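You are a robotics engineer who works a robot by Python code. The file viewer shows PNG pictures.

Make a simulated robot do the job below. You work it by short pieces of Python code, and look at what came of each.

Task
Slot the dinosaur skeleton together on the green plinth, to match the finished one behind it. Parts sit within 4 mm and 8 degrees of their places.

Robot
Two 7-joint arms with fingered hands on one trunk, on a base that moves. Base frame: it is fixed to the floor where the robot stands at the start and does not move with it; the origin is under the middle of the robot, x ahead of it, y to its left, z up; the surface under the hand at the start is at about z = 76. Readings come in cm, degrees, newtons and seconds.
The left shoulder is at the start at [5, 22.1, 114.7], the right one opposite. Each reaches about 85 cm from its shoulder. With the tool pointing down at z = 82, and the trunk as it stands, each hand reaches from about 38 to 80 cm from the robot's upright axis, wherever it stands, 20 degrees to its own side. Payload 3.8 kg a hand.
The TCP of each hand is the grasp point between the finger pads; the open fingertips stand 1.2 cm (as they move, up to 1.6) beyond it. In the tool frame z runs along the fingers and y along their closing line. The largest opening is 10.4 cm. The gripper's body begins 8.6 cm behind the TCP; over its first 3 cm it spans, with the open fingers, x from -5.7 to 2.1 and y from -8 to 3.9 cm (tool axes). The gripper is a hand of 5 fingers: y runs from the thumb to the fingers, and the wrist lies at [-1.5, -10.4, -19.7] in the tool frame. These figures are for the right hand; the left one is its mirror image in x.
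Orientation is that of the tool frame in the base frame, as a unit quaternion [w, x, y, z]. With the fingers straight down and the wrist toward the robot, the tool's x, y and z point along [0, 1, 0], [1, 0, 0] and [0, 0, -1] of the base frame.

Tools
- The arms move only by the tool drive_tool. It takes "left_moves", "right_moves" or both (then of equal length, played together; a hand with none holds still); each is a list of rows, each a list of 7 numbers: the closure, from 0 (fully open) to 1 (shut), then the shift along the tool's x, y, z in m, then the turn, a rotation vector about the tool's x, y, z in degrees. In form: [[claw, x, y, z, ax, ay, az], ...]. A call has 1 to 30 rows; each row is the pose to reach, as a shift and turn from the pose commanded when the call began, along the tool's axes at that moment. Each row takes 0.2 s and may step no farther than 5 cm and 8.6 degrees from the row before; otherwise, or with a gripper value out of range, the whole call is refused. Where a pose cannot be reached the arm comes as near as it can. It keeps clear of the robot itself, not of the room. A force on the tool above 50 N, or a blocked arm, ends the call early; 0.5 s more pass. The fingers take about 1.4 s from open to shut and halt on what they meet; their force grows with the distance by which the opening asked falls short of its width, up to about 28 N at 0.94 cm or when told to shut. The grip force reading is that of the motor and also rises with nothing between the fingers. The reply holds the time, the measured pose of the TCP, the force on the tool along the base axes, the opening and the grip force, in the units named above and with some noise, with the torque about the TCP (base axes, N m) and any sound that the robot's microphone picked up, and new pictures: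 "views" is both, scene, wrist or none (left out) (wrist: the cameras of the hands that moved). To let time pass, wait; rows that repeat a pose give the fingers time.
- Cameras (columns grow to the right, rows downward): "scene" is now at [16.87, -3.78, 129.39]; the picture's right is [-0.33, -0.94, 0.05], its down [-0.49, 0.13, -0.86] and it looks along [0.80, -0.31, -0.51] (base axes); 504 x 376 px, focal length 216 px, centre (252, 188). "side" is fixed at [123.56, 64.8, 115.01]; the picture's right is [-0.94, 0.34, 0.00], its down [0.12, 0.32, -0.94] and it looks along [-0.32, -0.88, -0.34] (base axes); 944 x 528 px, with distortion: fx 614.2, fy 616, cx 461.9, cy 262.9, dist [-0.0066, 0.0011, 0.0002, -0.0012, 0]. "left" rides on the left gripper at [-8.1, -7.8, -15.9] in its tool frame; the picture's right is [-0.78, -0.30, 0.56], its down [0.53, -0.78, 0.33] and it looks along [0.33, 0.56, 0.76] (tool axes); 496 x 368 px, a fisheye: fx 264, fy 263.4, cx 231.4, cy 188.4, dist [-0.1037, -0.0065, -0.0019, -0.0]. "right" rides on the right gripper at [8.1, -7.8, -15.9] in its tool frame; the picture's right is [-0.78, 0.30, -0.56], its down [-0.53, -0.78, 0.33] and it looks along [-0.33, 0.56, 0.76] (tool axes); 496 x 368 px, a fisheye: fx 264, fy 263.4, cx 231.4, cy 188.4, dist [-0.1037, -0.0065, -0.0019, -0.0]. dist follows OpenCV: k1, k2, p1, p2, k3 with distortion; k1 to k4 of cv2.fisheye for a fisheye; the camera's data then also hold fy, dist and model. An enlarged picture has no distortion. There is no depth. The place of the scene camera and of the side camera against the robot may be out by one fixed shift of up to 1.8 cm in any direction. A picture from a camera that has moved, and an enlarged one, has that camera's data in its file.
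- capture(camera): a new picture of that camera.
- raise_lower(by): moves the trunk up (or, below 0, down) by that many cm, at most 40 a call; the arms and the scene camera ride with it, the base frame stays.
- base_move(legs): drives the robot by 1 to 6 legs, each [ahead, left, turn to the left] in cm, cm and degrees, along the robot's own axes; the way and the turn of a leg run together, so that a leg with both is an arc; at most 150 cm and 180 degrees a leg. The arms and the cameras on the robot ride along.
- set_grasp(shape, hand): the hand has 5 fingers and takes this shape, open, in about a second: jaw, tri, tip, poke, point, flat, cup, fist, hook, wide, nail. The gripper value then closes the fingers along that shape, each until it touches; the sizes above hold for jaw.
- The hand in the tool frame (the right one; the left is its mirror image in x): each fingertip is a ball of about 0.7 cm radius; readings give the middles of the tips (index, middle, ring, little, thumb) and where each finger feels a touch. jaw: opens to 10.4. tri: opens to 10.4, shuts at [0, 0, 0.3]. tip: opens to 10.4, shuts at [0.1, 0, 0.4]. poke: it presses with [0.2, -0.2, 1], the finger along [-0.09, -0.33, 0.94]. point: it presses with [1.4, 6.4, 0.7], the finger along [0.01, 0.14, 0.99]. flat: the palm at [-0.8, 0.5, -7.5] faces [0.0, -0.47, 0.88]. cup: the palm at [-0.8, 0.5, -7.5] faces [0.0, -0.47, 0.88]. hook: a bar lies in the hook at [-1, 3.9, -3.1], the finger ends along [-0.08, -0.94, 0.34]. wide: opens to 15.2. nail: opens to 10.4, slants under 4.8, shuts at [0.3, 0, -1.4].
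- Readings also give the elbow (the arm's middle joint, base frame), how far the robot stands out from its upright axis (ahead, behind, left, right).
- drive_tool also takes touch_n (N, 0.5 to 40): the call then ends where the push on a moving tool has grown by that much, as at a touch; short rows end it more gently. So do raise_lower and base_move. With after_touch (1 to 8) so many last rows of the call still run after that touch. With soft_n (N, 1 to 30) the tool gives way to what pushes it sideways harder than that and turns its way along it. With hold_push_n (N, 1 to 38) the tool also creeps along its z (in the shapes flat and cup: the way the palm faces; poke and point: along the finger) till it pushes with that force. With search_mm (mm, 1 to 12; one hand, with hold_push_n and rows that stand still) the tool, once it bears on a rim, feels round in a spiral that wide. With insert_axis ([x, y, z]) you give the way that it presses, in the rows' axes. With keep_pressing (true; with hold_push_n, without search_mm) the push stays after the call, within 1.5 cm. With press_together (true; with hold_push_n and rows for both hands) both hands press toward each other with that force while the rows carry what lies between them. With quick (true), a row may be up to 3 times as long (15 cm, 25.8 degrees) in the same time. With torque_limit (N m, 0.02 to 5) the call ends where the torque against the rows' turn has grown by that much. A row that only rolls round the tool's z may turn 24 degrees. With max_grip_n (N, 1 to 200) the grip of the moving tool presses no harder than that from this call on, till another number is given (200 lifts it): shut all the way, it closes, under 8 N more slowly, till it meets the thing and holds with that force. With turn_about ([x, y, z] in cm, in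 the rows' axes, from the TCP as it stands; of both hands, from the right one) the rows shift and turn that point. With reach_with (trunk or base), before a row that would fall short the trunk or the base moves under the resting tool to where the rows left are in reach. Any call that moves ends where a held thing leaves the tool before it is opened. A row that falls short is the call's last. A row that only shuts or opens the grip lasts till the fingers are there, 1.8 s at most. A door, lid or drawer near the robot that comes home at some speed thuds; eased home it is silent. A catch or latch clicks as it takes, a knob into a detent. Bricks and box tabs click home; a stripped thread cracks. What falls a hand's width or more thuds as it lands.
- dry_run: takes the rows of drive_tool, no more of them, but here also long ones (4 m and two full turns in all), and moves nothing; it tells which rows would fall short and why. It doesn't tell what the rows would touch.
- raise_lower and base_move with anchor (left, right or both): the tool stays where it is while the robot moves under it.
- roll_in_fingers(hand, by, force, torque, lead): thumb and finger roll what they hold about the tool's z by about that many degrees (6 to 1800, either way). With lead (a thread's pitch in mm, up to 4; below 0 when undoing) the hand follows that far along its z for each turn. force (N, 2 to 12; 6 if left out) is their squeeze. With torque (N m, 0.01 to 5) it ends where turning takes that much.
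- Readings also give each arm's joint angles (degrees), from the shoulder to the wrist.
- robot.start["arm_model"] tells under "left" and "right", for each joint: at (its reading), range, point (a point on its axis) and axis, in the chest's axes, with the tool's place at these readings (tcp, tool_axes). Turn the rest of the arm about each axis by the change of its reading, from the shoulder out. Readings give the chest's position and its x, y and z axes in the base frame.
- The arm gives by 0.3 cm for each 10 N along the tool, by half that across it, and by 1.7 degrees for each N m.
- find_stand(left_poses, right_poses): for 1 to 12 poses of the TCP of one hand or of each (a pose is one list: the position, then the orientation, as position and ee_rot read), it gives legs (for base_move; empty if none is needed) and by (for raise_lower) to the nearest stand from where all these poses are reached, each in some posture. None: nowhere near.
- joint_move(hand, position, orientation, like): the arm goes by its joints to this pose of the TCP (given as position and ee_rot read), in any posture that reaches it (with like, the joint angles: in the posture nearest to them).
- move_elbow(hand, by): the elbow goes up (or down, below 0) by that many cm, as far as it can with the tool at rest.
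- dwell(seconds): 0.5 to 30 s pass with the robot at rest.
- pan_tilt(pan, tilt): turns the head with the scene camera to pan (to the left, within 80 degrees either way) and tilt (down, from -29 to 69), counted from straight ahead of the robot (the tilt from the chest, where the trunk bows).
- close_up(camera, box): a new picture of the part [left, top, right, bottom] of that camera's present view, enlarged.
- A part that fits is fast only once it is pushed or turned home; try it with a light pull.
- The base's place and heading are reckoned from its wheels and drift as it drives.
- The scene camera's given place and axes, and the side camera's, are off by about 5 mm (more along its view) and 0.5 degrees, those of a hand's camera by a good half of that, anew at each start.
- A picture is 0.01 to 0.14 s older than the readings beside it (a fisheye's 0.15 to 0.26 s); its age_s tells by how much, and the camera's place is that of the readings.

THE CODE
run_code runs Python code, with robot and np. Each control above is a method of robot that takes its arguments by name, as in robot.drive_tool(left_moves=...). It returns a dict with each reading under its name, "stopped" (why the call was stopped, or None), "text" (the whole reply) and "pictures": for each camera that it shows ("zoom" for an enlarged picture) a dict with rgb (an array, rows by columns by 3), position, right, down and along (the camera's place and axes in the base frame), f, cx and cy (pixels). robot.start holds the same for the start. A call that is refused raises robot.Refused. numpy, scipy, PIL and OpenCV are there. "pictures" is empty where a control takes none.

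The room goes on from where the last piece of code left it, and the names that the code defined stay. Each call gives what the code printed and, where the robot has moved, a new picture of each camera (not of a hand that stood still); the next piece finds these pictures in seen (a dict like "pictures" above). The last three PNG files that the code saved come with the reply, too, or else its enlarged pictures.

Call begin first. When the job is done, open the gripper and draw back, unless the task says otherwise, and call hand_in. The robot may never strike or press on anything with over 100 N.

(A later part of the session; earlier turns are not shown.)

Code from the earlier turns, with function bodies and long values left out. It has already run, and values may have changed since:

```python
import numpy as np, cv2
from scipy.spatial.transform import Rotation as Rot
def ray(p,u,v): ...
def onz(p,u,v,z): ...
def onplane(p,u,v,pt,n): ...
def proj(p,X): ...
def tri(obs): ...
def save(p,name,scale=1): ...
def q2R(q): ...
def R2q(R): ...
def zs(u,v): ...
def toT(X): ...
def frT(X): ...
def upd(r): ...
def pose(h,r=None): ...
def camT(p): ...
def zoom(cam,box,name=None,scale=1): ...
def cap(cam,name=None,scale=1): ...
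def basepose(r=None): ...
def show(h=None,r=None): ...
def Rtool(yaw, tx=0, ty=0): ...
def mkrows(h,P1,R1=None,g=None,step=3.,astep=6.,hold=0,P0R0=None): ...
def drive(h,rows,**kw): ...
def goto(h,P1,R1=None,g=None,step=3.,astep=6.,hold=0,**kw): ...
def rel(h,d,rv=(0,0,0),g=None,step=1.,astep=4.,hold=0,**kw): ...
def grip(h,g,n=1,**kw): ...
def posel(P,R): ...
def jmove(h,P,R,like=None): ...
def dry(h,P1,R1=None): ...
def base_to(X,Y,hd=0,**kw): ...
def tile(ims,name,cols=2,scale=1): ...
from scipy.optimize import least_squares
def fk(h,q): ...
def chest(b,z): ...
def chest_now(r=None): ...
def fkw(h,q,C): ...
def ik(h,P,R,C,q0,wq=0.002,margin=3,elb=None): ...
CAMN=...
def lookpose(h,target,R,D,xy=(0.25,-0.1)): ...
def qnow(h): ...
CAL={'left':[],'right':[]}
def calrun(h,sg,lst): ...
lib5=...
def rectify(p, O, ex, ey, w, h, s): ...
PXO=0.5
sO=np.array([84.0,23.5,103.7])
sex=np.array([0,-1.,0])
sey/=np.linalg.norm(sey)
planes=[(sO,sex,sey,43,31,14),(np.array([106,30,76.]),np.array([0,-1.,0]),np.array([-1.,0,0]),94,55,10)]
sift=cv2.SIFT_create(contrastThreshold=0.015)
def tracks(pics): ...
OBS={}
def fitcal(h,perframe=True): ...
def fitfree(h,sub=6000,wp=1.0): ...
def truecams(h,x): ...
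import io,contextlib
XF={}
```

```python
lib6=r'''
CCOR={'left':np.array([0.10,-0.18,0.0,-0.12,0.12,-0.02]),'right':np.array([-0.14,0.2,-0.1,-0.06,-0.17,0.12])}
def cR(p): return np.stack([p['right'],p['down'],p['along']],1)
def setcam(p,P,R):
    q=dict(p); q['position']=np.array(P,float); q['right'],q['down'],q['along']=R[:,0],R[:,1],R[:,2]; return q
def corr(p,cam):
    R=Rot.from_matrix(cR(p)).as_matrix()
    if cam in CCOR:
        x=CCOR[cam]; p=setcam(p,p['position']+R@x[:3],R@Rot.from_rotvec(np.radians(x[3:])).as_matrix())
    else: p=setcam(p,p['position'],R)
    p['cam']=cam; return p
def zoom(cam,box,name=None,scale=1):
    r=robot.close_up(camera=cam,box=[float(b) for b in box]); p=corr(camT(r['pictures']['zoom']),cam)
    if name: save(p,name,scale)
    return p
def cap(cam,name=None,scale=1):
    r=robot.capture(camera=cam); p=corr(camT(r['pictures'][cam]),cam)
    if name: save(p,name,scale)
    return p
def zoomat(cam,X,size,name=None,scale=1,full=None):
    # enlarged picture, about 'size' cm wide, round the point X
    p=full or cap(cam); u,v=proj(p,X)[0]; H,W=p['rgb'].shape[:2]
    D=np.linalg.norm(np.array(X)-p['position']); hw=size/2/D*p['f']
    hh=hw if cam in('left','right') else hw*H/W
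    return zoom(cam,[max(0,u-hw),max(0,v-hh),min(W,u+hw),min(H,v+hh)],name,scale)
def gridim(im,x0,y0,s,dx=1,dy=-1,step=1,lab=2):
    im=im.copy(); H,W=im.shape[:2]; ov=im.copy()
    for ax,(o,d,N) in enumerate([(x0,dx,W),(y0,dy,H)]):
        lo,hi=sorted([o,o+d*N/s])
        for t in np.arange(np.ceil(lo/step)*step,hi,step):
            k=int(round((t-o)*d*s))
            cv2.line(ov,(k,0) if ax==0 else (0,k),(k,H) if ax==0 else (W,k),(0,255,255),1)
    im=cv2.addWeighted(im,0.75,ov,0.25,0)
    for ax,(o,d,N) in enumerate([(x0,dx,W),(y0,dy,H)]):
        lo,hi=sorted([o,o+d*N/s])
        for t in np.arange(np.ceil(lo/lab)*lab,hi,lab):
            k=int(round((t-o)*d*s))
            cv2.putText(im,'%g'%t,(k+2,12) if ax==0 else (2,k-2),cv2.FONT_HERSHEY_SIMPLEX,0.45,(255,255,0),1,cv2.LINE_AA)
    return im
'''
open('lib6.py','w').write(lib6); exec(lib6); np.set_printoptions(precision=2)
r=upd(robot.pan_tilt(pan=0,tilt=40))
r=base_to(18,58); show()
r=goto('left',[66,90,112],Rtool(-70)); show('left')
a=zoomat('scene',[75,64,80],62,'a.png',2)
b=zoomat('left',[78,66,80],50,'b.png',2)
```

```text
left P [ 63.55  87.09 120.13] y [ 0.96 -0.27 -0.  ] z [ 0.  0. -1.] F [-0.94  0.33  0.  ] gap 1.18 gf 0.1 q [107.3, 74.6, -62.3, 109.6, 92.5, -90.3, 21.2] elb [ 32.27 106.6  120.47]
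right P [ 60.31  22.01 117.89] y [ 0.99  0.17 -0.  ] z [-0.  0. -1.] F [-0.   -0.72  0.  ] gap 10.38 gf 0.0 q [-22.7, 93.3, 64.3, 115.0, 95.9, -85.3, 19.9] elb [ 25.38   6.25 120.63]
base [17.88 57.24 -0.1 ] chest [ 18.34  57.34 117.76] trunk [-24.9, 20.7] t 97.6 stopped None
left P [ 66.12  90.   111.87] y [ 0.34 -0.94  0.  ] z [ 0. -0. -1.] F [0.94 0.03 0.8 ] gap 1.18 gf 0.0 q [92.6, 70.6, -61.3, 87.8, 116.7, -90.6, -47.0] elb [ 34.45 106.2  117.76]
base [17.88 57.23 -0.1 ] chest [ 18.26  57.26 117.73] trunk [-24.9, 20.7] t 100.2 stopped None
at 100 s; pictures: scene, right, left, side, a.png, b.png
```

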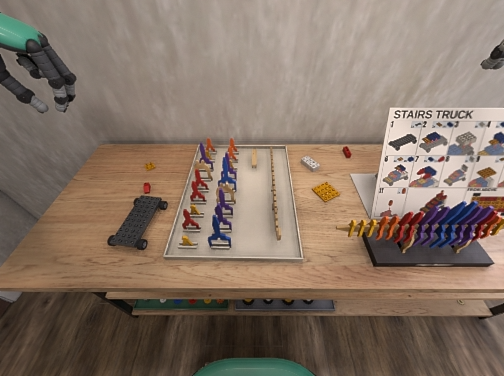

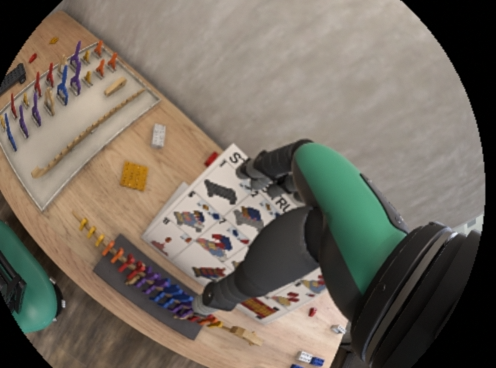

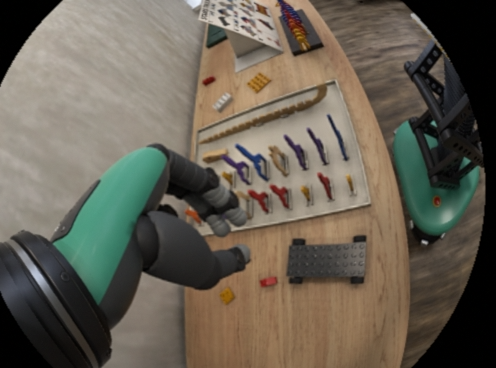

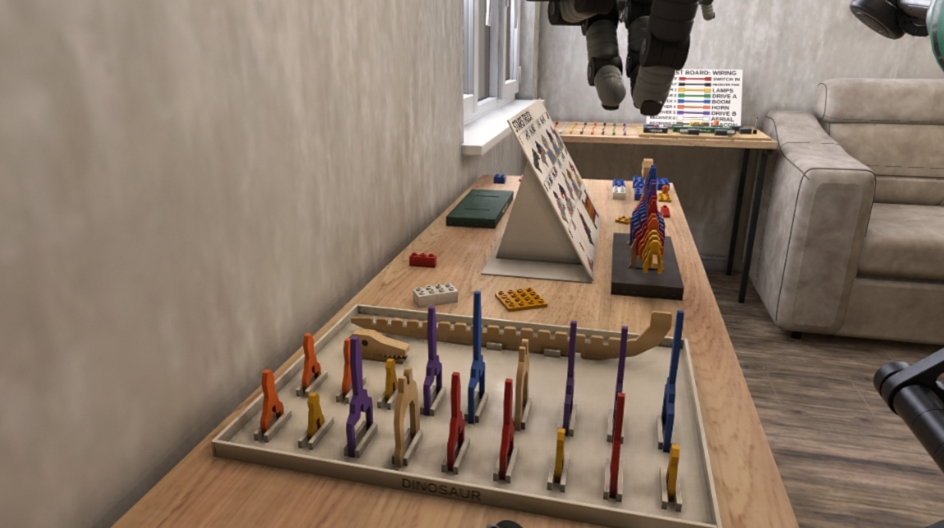

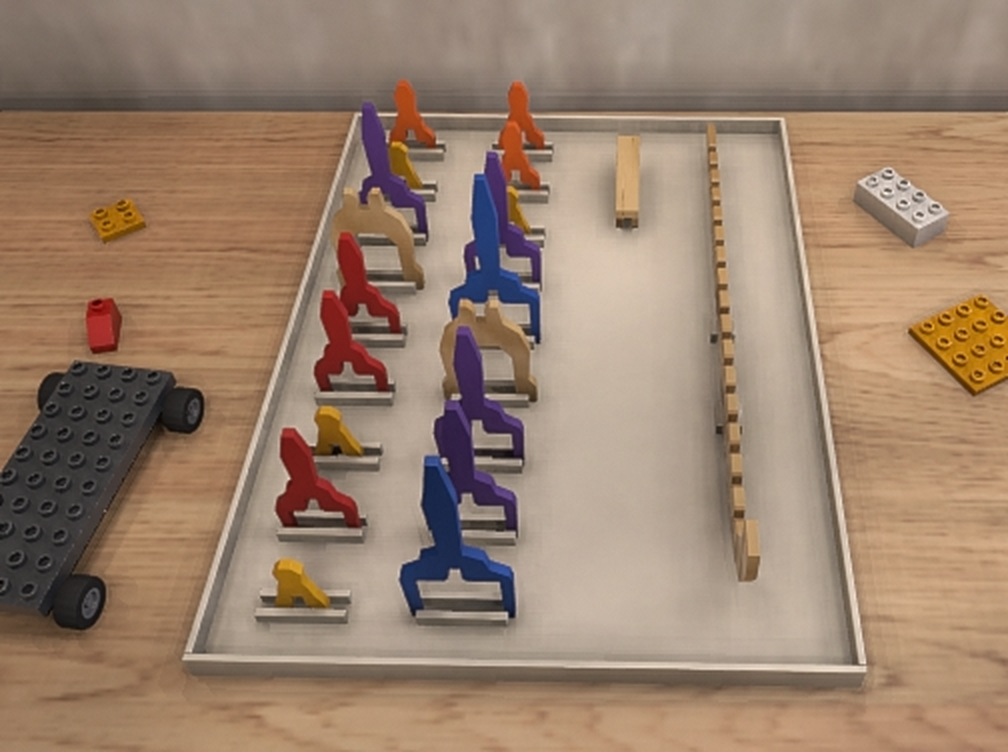

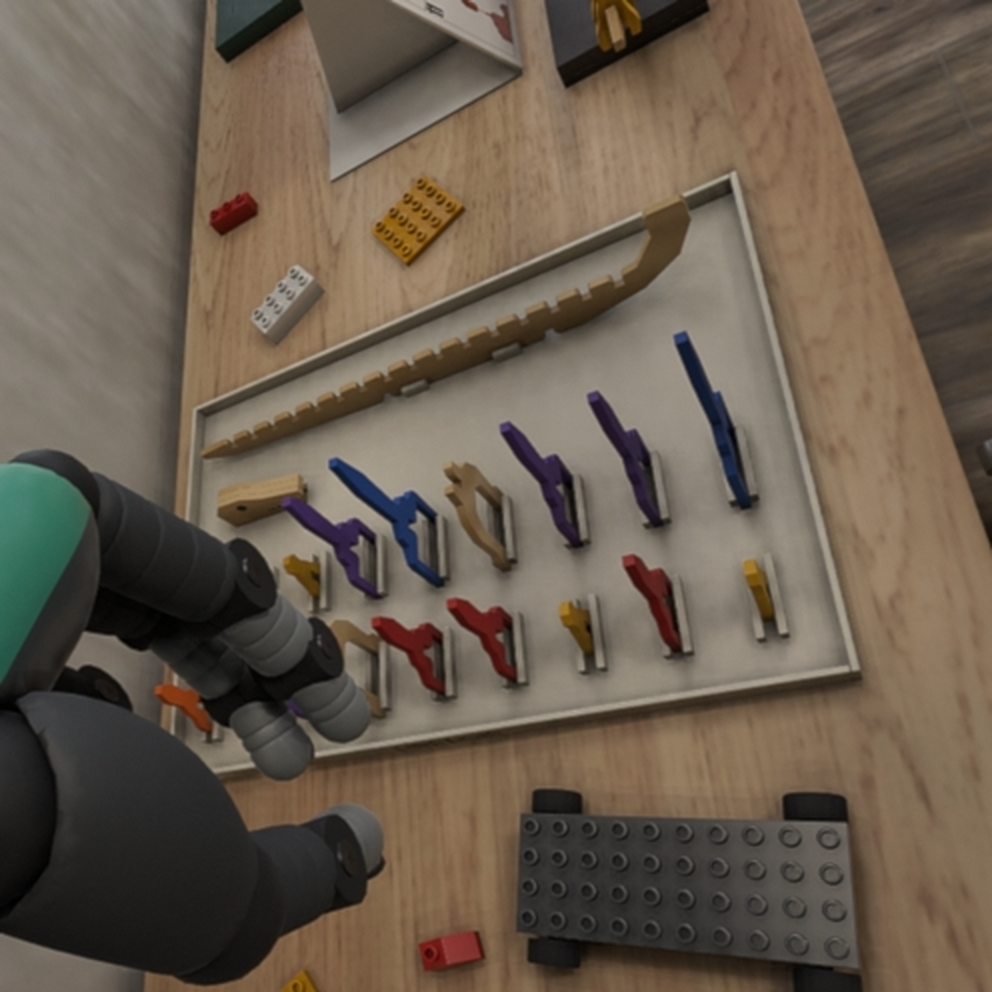

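```python
V1=[b, zoomat('left',[70,70,82],24), zoomat('left',[85,55,80],34)]
r=goto('left',[60,72,104],Rtool(-50),hold=2); show('left')
V2=[zoomat('left',[70,69,82],24),zoomat('left',[88,69,82],28),zoomat('left',[80,50,79],34)]
save(V1[1],'a.png',2); save(V2[0],'b.png',2); save(V2[1],'c.png',2)
```

```text
left P [ 59.97  72.02 104.07] y [ 0.65 -0.76 -0.01] z [-0.01  0.   -1.  ] F [0.61 0.17 0.4 ] gap 1.18 gf 0.0 q [91.7, 71.4, -72.1, 127.7, 92.4, -65.0, 7.7] elb [ 34.58 106.02 116.97]
base [17.88 57.23 -0.1 ] chest [ 18.22  57.43 117.52] trunk [-24.9, 20.7] t 102.2 stopped None
at 102 s; pictures: scene, left, side, a.png, b.png, c.png
```

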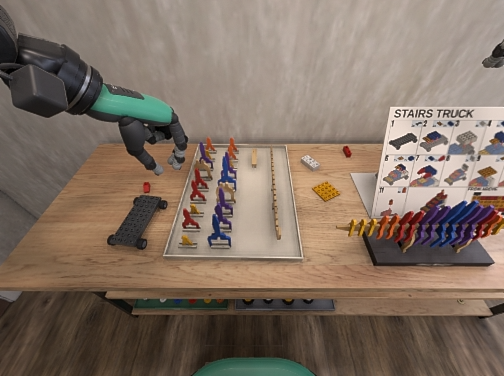

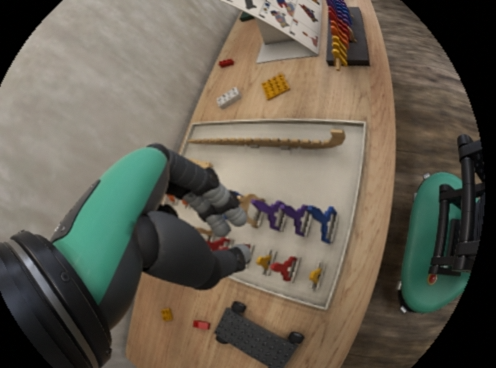

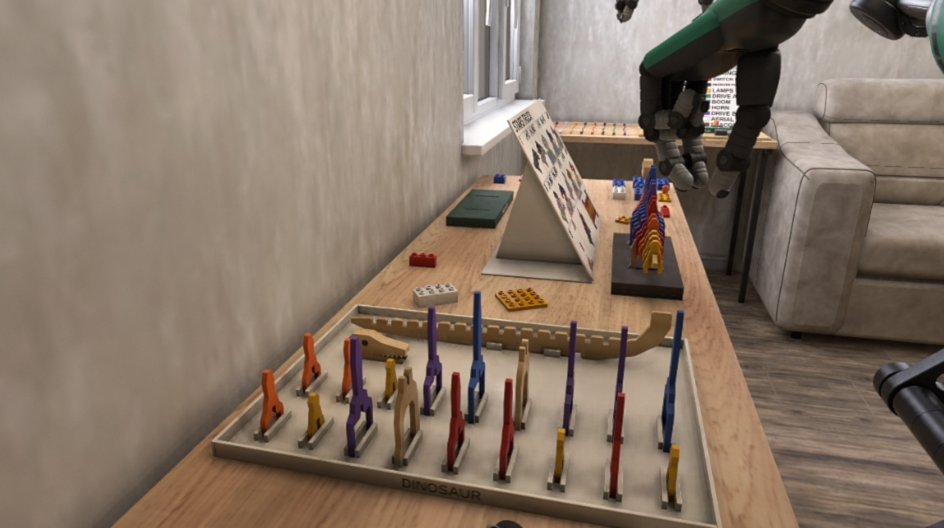

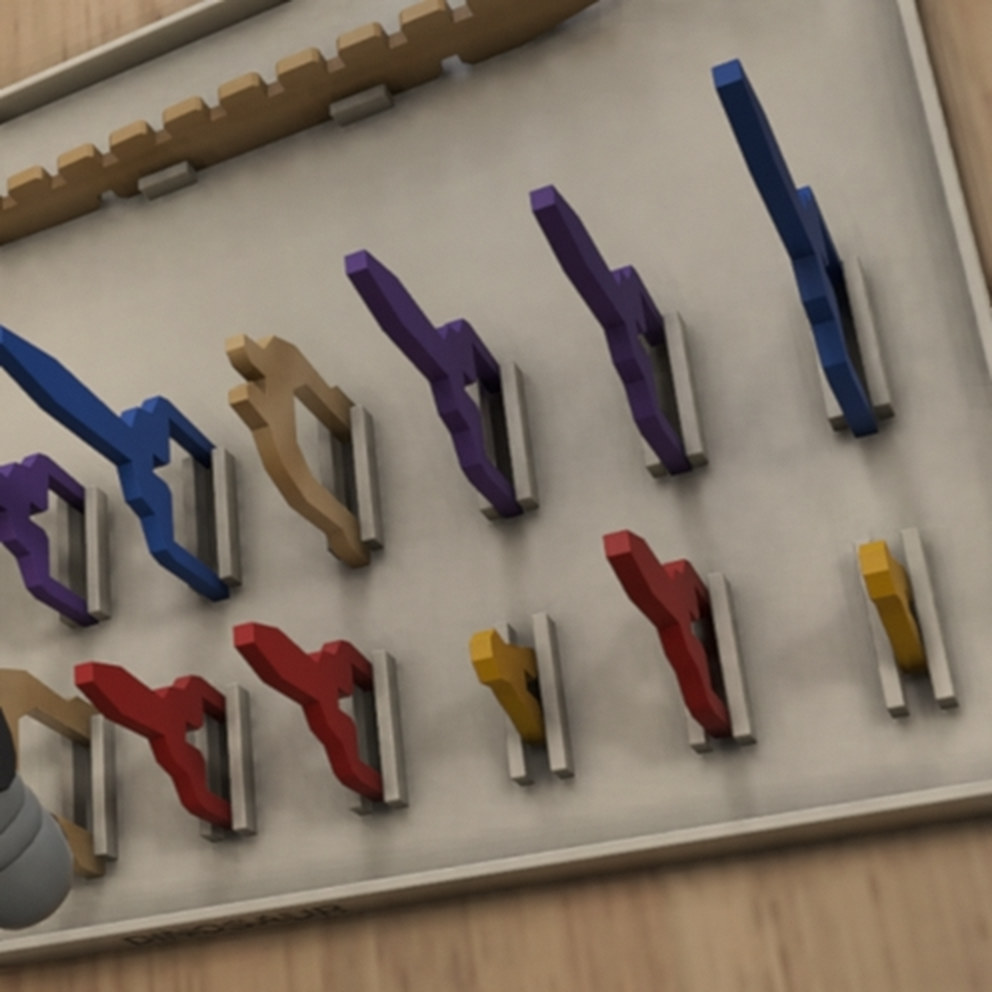

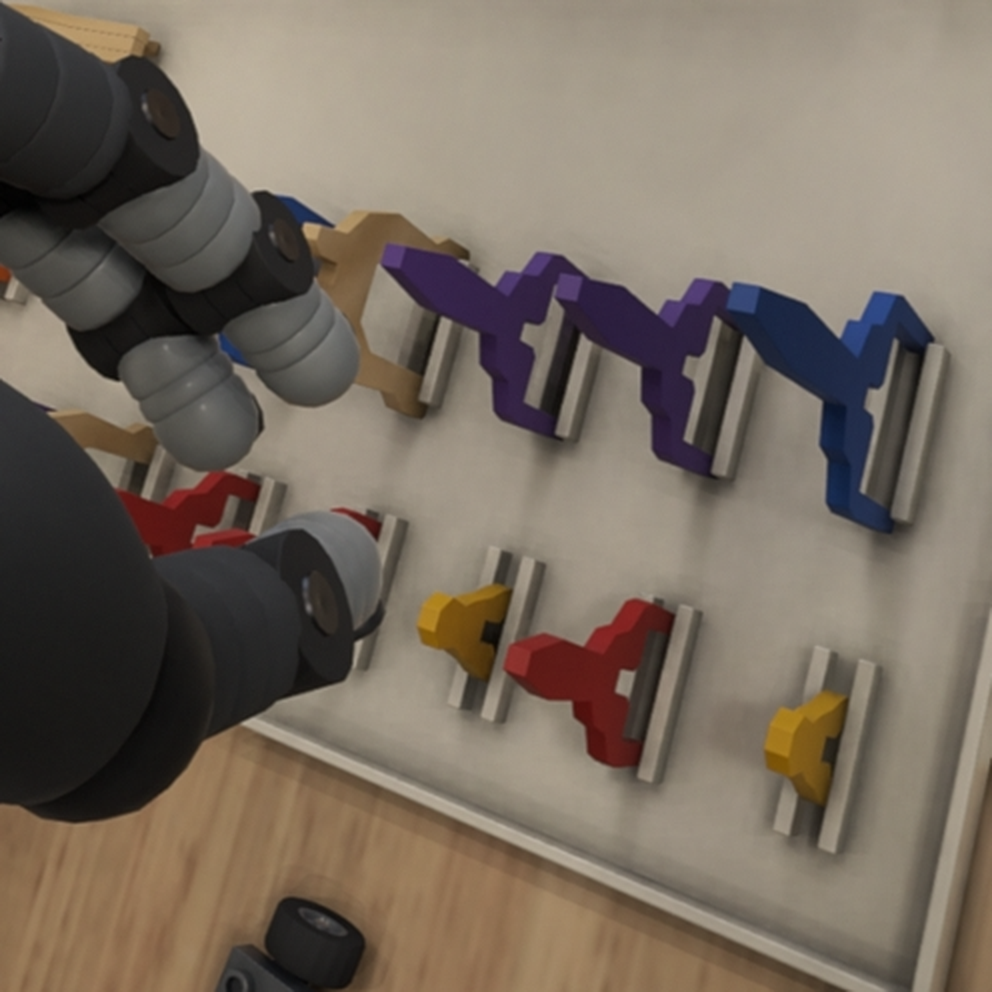

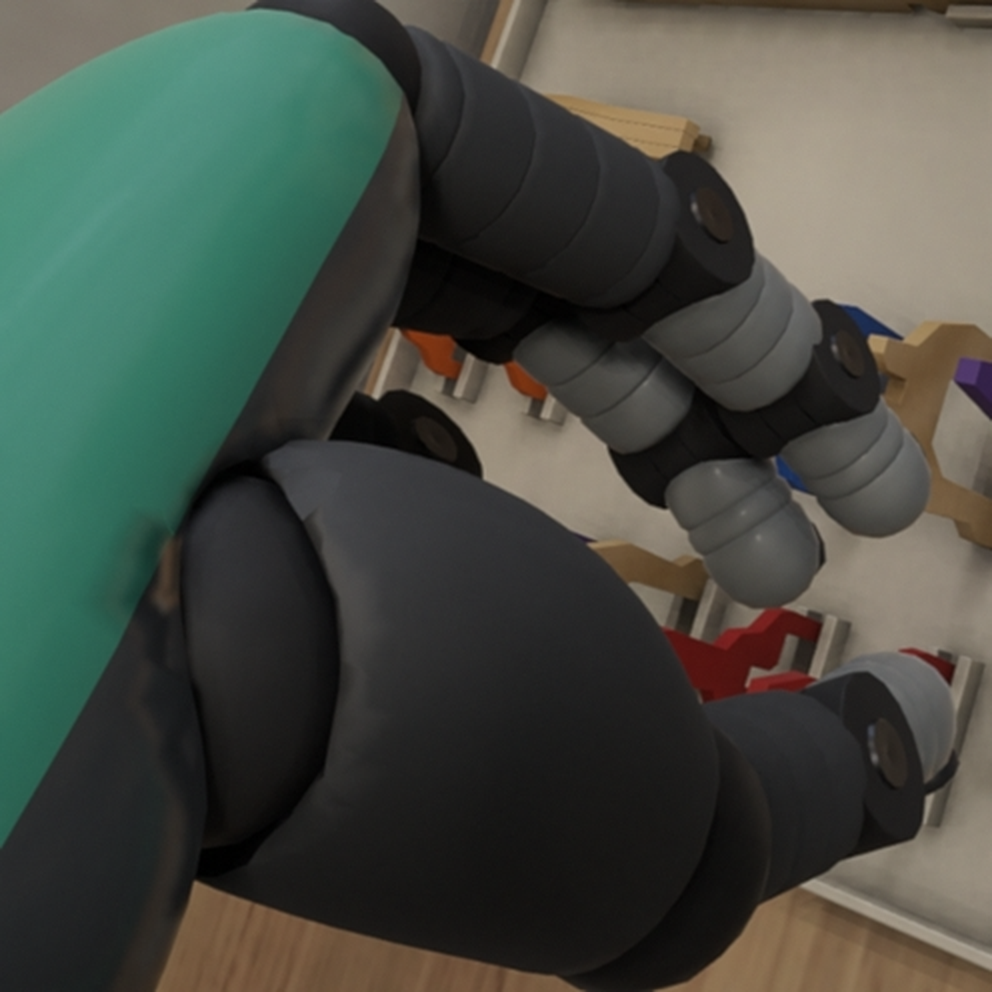

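```python
pts={'B1':((727,73),(739,302)),'P1':((543,198),(568,291)),'P2':((357,264),(394,260)),'R1':((618,544),(515,657)),'Y1':((873,553),(775,734)),'Y2':((483,644),(427,620))}
TOP={}
for k,(p1,p2) in pts.items():
    X,e=tri([(V1[1],p1[0]/2,p1[1]/2),(V2[0],p2[0]/2,p2[1]/2)]); TOP[k]=X; print(k,X,e)
r=goto('left',[55,88,115],Rtool(-40),hold=1)
sL=zoom('side',[235,280,490,480],'a.png',1.6); sR=zoom('side',[470,280,725,520],'b.png',1.6)
c=zoomat('scene',[78,71,82],34,'c.png',2.4)
```

```text
B1 [59.58 65.93 90.77] [0.09, 0.09]
P1 [64.38 65.73 88.47] [0.08, 0.08]
P2 [69.23 65.6  88.36] [0.07, 0.07]
R1 [64.7  73.97 85.87] [0.15, 0.15]
Y1 [59.81 74.   81.85] [0.15, 0.15]
Y2 [69.33 73.9  81.94] [0.11, 0.11]
at 104 s; pictures: scene, left, side, a.png, b.png, c.png
```

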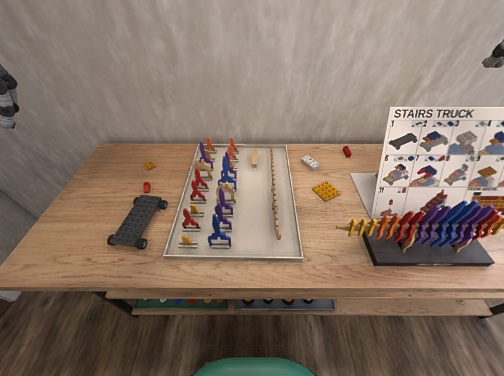

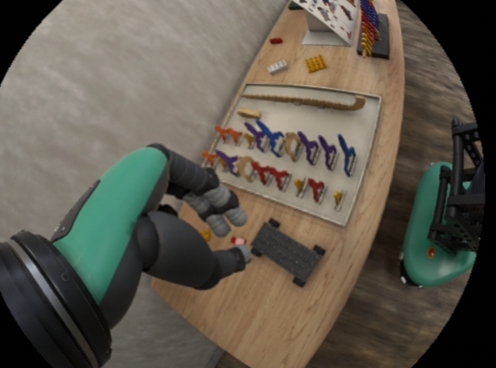

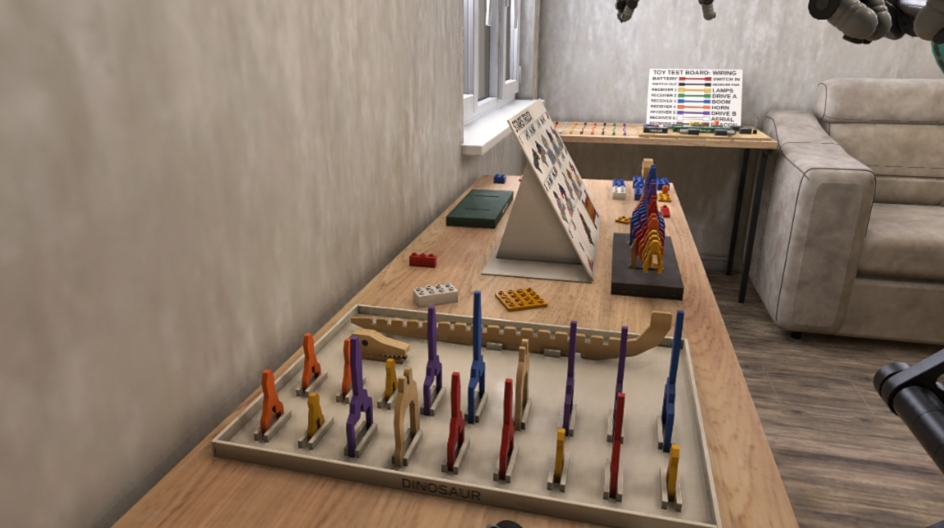

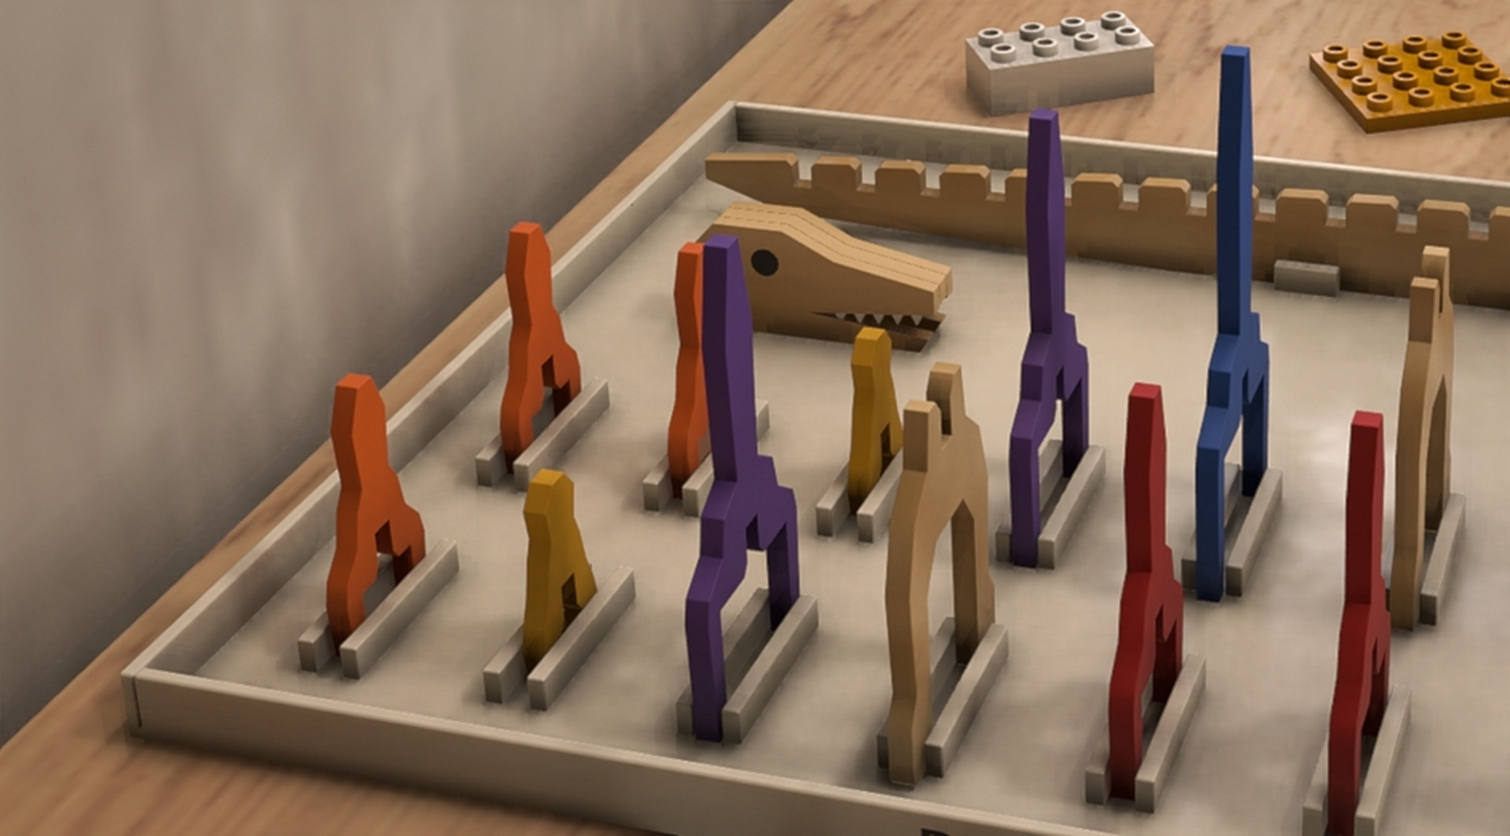

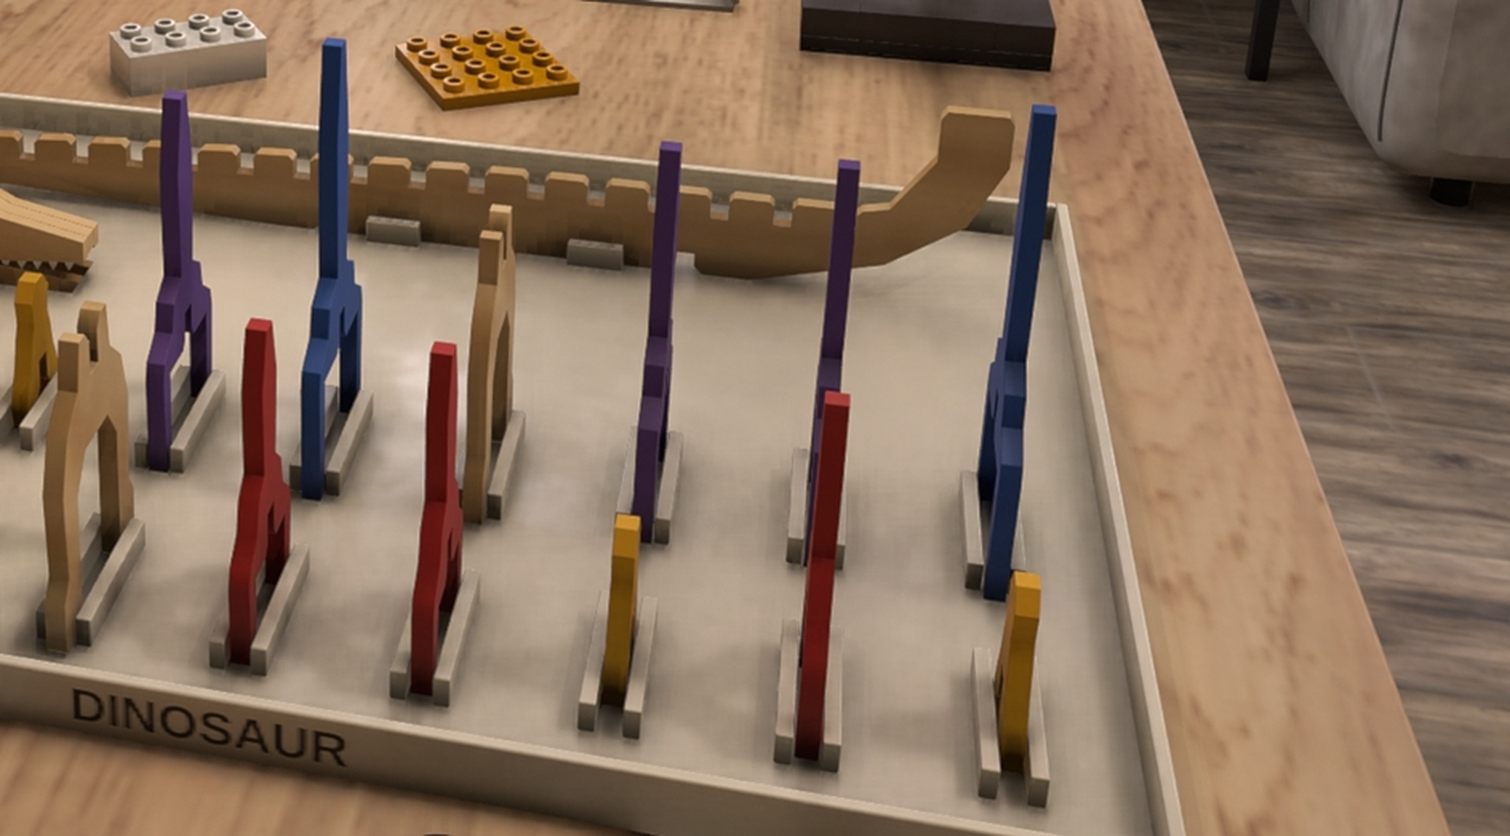

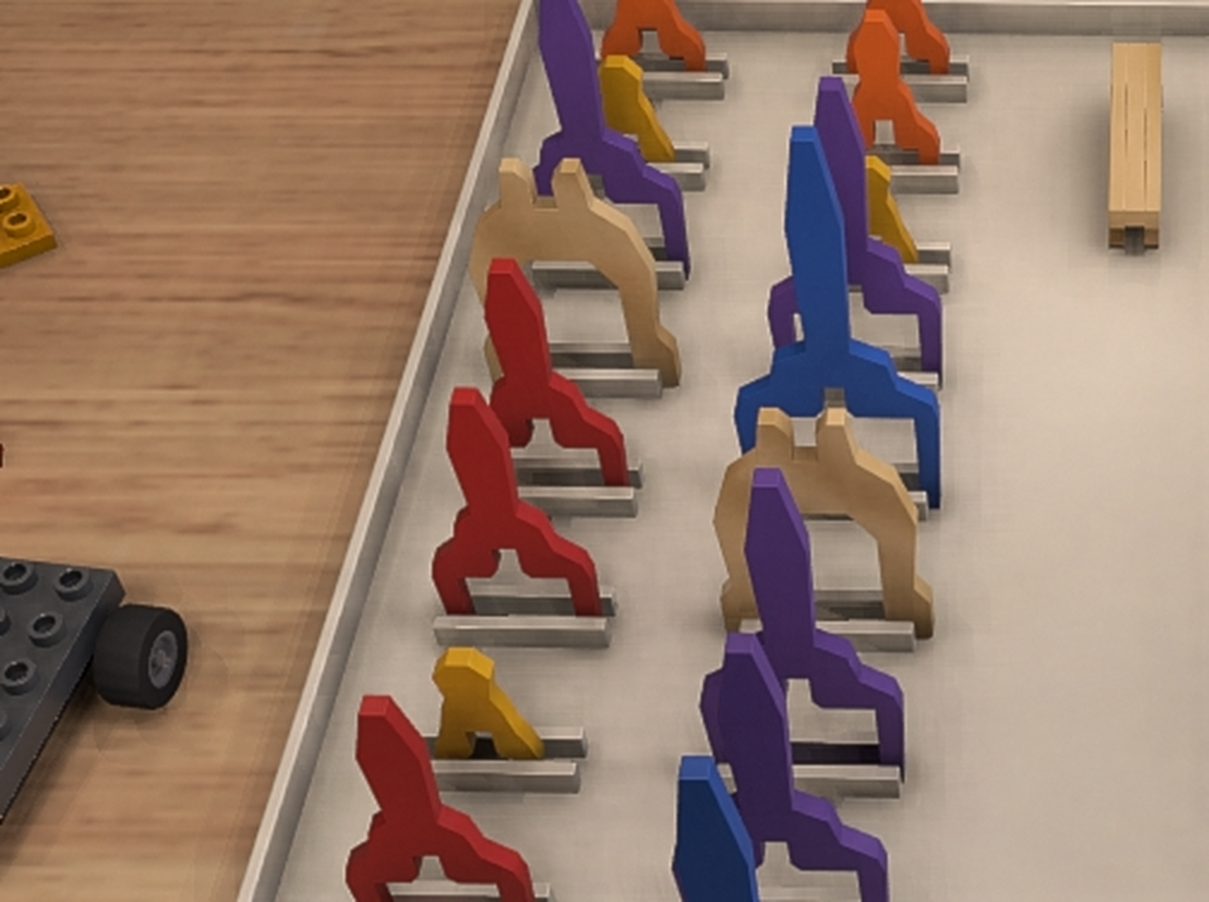

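```python
def fitoff(obs,wt=0.3,wr=1.0):
    # obs: (pic,u,v,X): common shift and turn of the camera
    def f(x):
        e=[]
        for p,u,v,X in obs:
            q=setcam(p,p['position']+x[:3],Rot.from_rotvec(np.radians(x[3:])).as_matrix()@cR(p))
            e+=list((proj(q,X)[0]-[u,v])/p['f']*np.linalg.norm(X-p['position'])/0.1)
        return np.r_[e,x[:3]*wt,x[3:]*wr*2]
    s=least_squares(f,np.zeros(6)); print('off',s.x,'res mm',s.fun[:-6].round(1)); return s.x
def shifted(p,x): return setcam(p,p['position']+x[:3],Rot.from_rotvec(np.radians(x[3:])).as_matrix()@cR(p))
oc=fitoff([(c,u/2.4,v/2.4,TOP[k]) for k,(u,v) in {'B1':(695,765),'P1':(742,642),'P2':(765,477),'R1':(374,705),'Y2':(462,656)}.items()])
os_=fitoff([(sR,u/1.6,v/1.6,TOP[k]) for k,(u,v) in {'B1':(1044,108),'P1':(850,164),'P2':(671,146),'R1':(838,399),'Y2':(628,521),'Y1':(1026,579)}.items()])
c2=shifted(c,oc); sR2=shifted(sR,os_); sL2=shifted(sL,os_)
for k,(cu,su) in {'R2':((464,396),(sR2,444,347)),'R3':((501,266),(sR2,260,324)),'B2':((804,133),(sR2,335,43)),'P3':((831,83),(sR2,175,95)),'LAl':((770,414),(sR2,492,234)),'LAr':((836,414),(sR2,502,208)),'LBl':((511,164),(sR2,73,338)),'LBr':((570,164),(sR2,93,307)),'O1':((875,15),(sL2,691,246)),'Y4':((617,61),(sL2,550,476))}.items():
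    X,e=tri([(c2,cu[0]/2.4,cu[1]/2.4),(su[0],su[1]/1.6,su[2]/1.6)]); TOP[k]=X; print(k,X,e)
```

```text
off [ 0.04  0.83 -1.85  0.04  0.1  -0.05] res mm [-0.8 -0.4 -0.2  0.   1.  -0.   1.2  0.6 -1.2 -0.2]
off [ 0.24 -1.77 -1.36 -0.22 -0.02 -0.41] res mm [ 1.1 -0.5  0.2  0.1 -0.3  0.6 -1.6  1.7  0.4 -1.1  0.1 -0.7]
R2 [74.15 73.79 86.07] [0.02, 0.02]
R3 [78.93 73.7  86.05] [0.01, 0.01]
B2 [78.77 65.41 90.52] [0.01, 0.01]
P3 [83.55 65.3  88.37] [0.01, 0.01]
LAl [74.   66.34 85.52] [0.01, 0.01]
LAr [73.94 64.7  85.55] [0.02, 0.02]
LBl [83.77 74.38 85.42] [0.03, 0.03]
LBr [83.75 72.76 85.43] [0.03, 0.03]
O1 [93.19 65.09 83.59] [0.01, 0.01]
Y4 [93.29 73.34 81.73] [0.04, 0.04]
at 104 s; pictures: none, as the robot has not moved
```

```python
TOP['LA']=(TOP['LAl']+TOP['LAr'])/2; TOP['LB']=(TOP['LBl']+TOP['LBr'])/2
ang=np.radians(-1.3); tX=np.array([np.cos(ang),np.sin(ang),0]); tY=np.array([-np.sin(ang),np.cos(ang),0]); eZ=np.array([0,0,1.])
full=cap('scene'); ims=[]; ZS={}
for k,hh in [('B1',15.5),('P2',13),('R1',11),('O1',8.5),('Y1',7),('LB',10.5)]:
    p=shifted(zoomat('scene',TOP[k]-[0,0,hh/2],max(hh*1.25,14),full=shifted(full,oc)),oc); ZS[k]=p
    s=60; im,m,H=rectify(p,TOP[k]-0.3*tX+4*tY+0.5*eZ,-tY,-eZ,8,hh+0.5,s)
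    ims.append(gridim(im,-4,0.5,s,1,-1,1,1))
tile(ims[:3],'a.png',3); tile(ims[3:],'b.png',3)
```

```text
at 104 s; pictures: a.png, b.png
```

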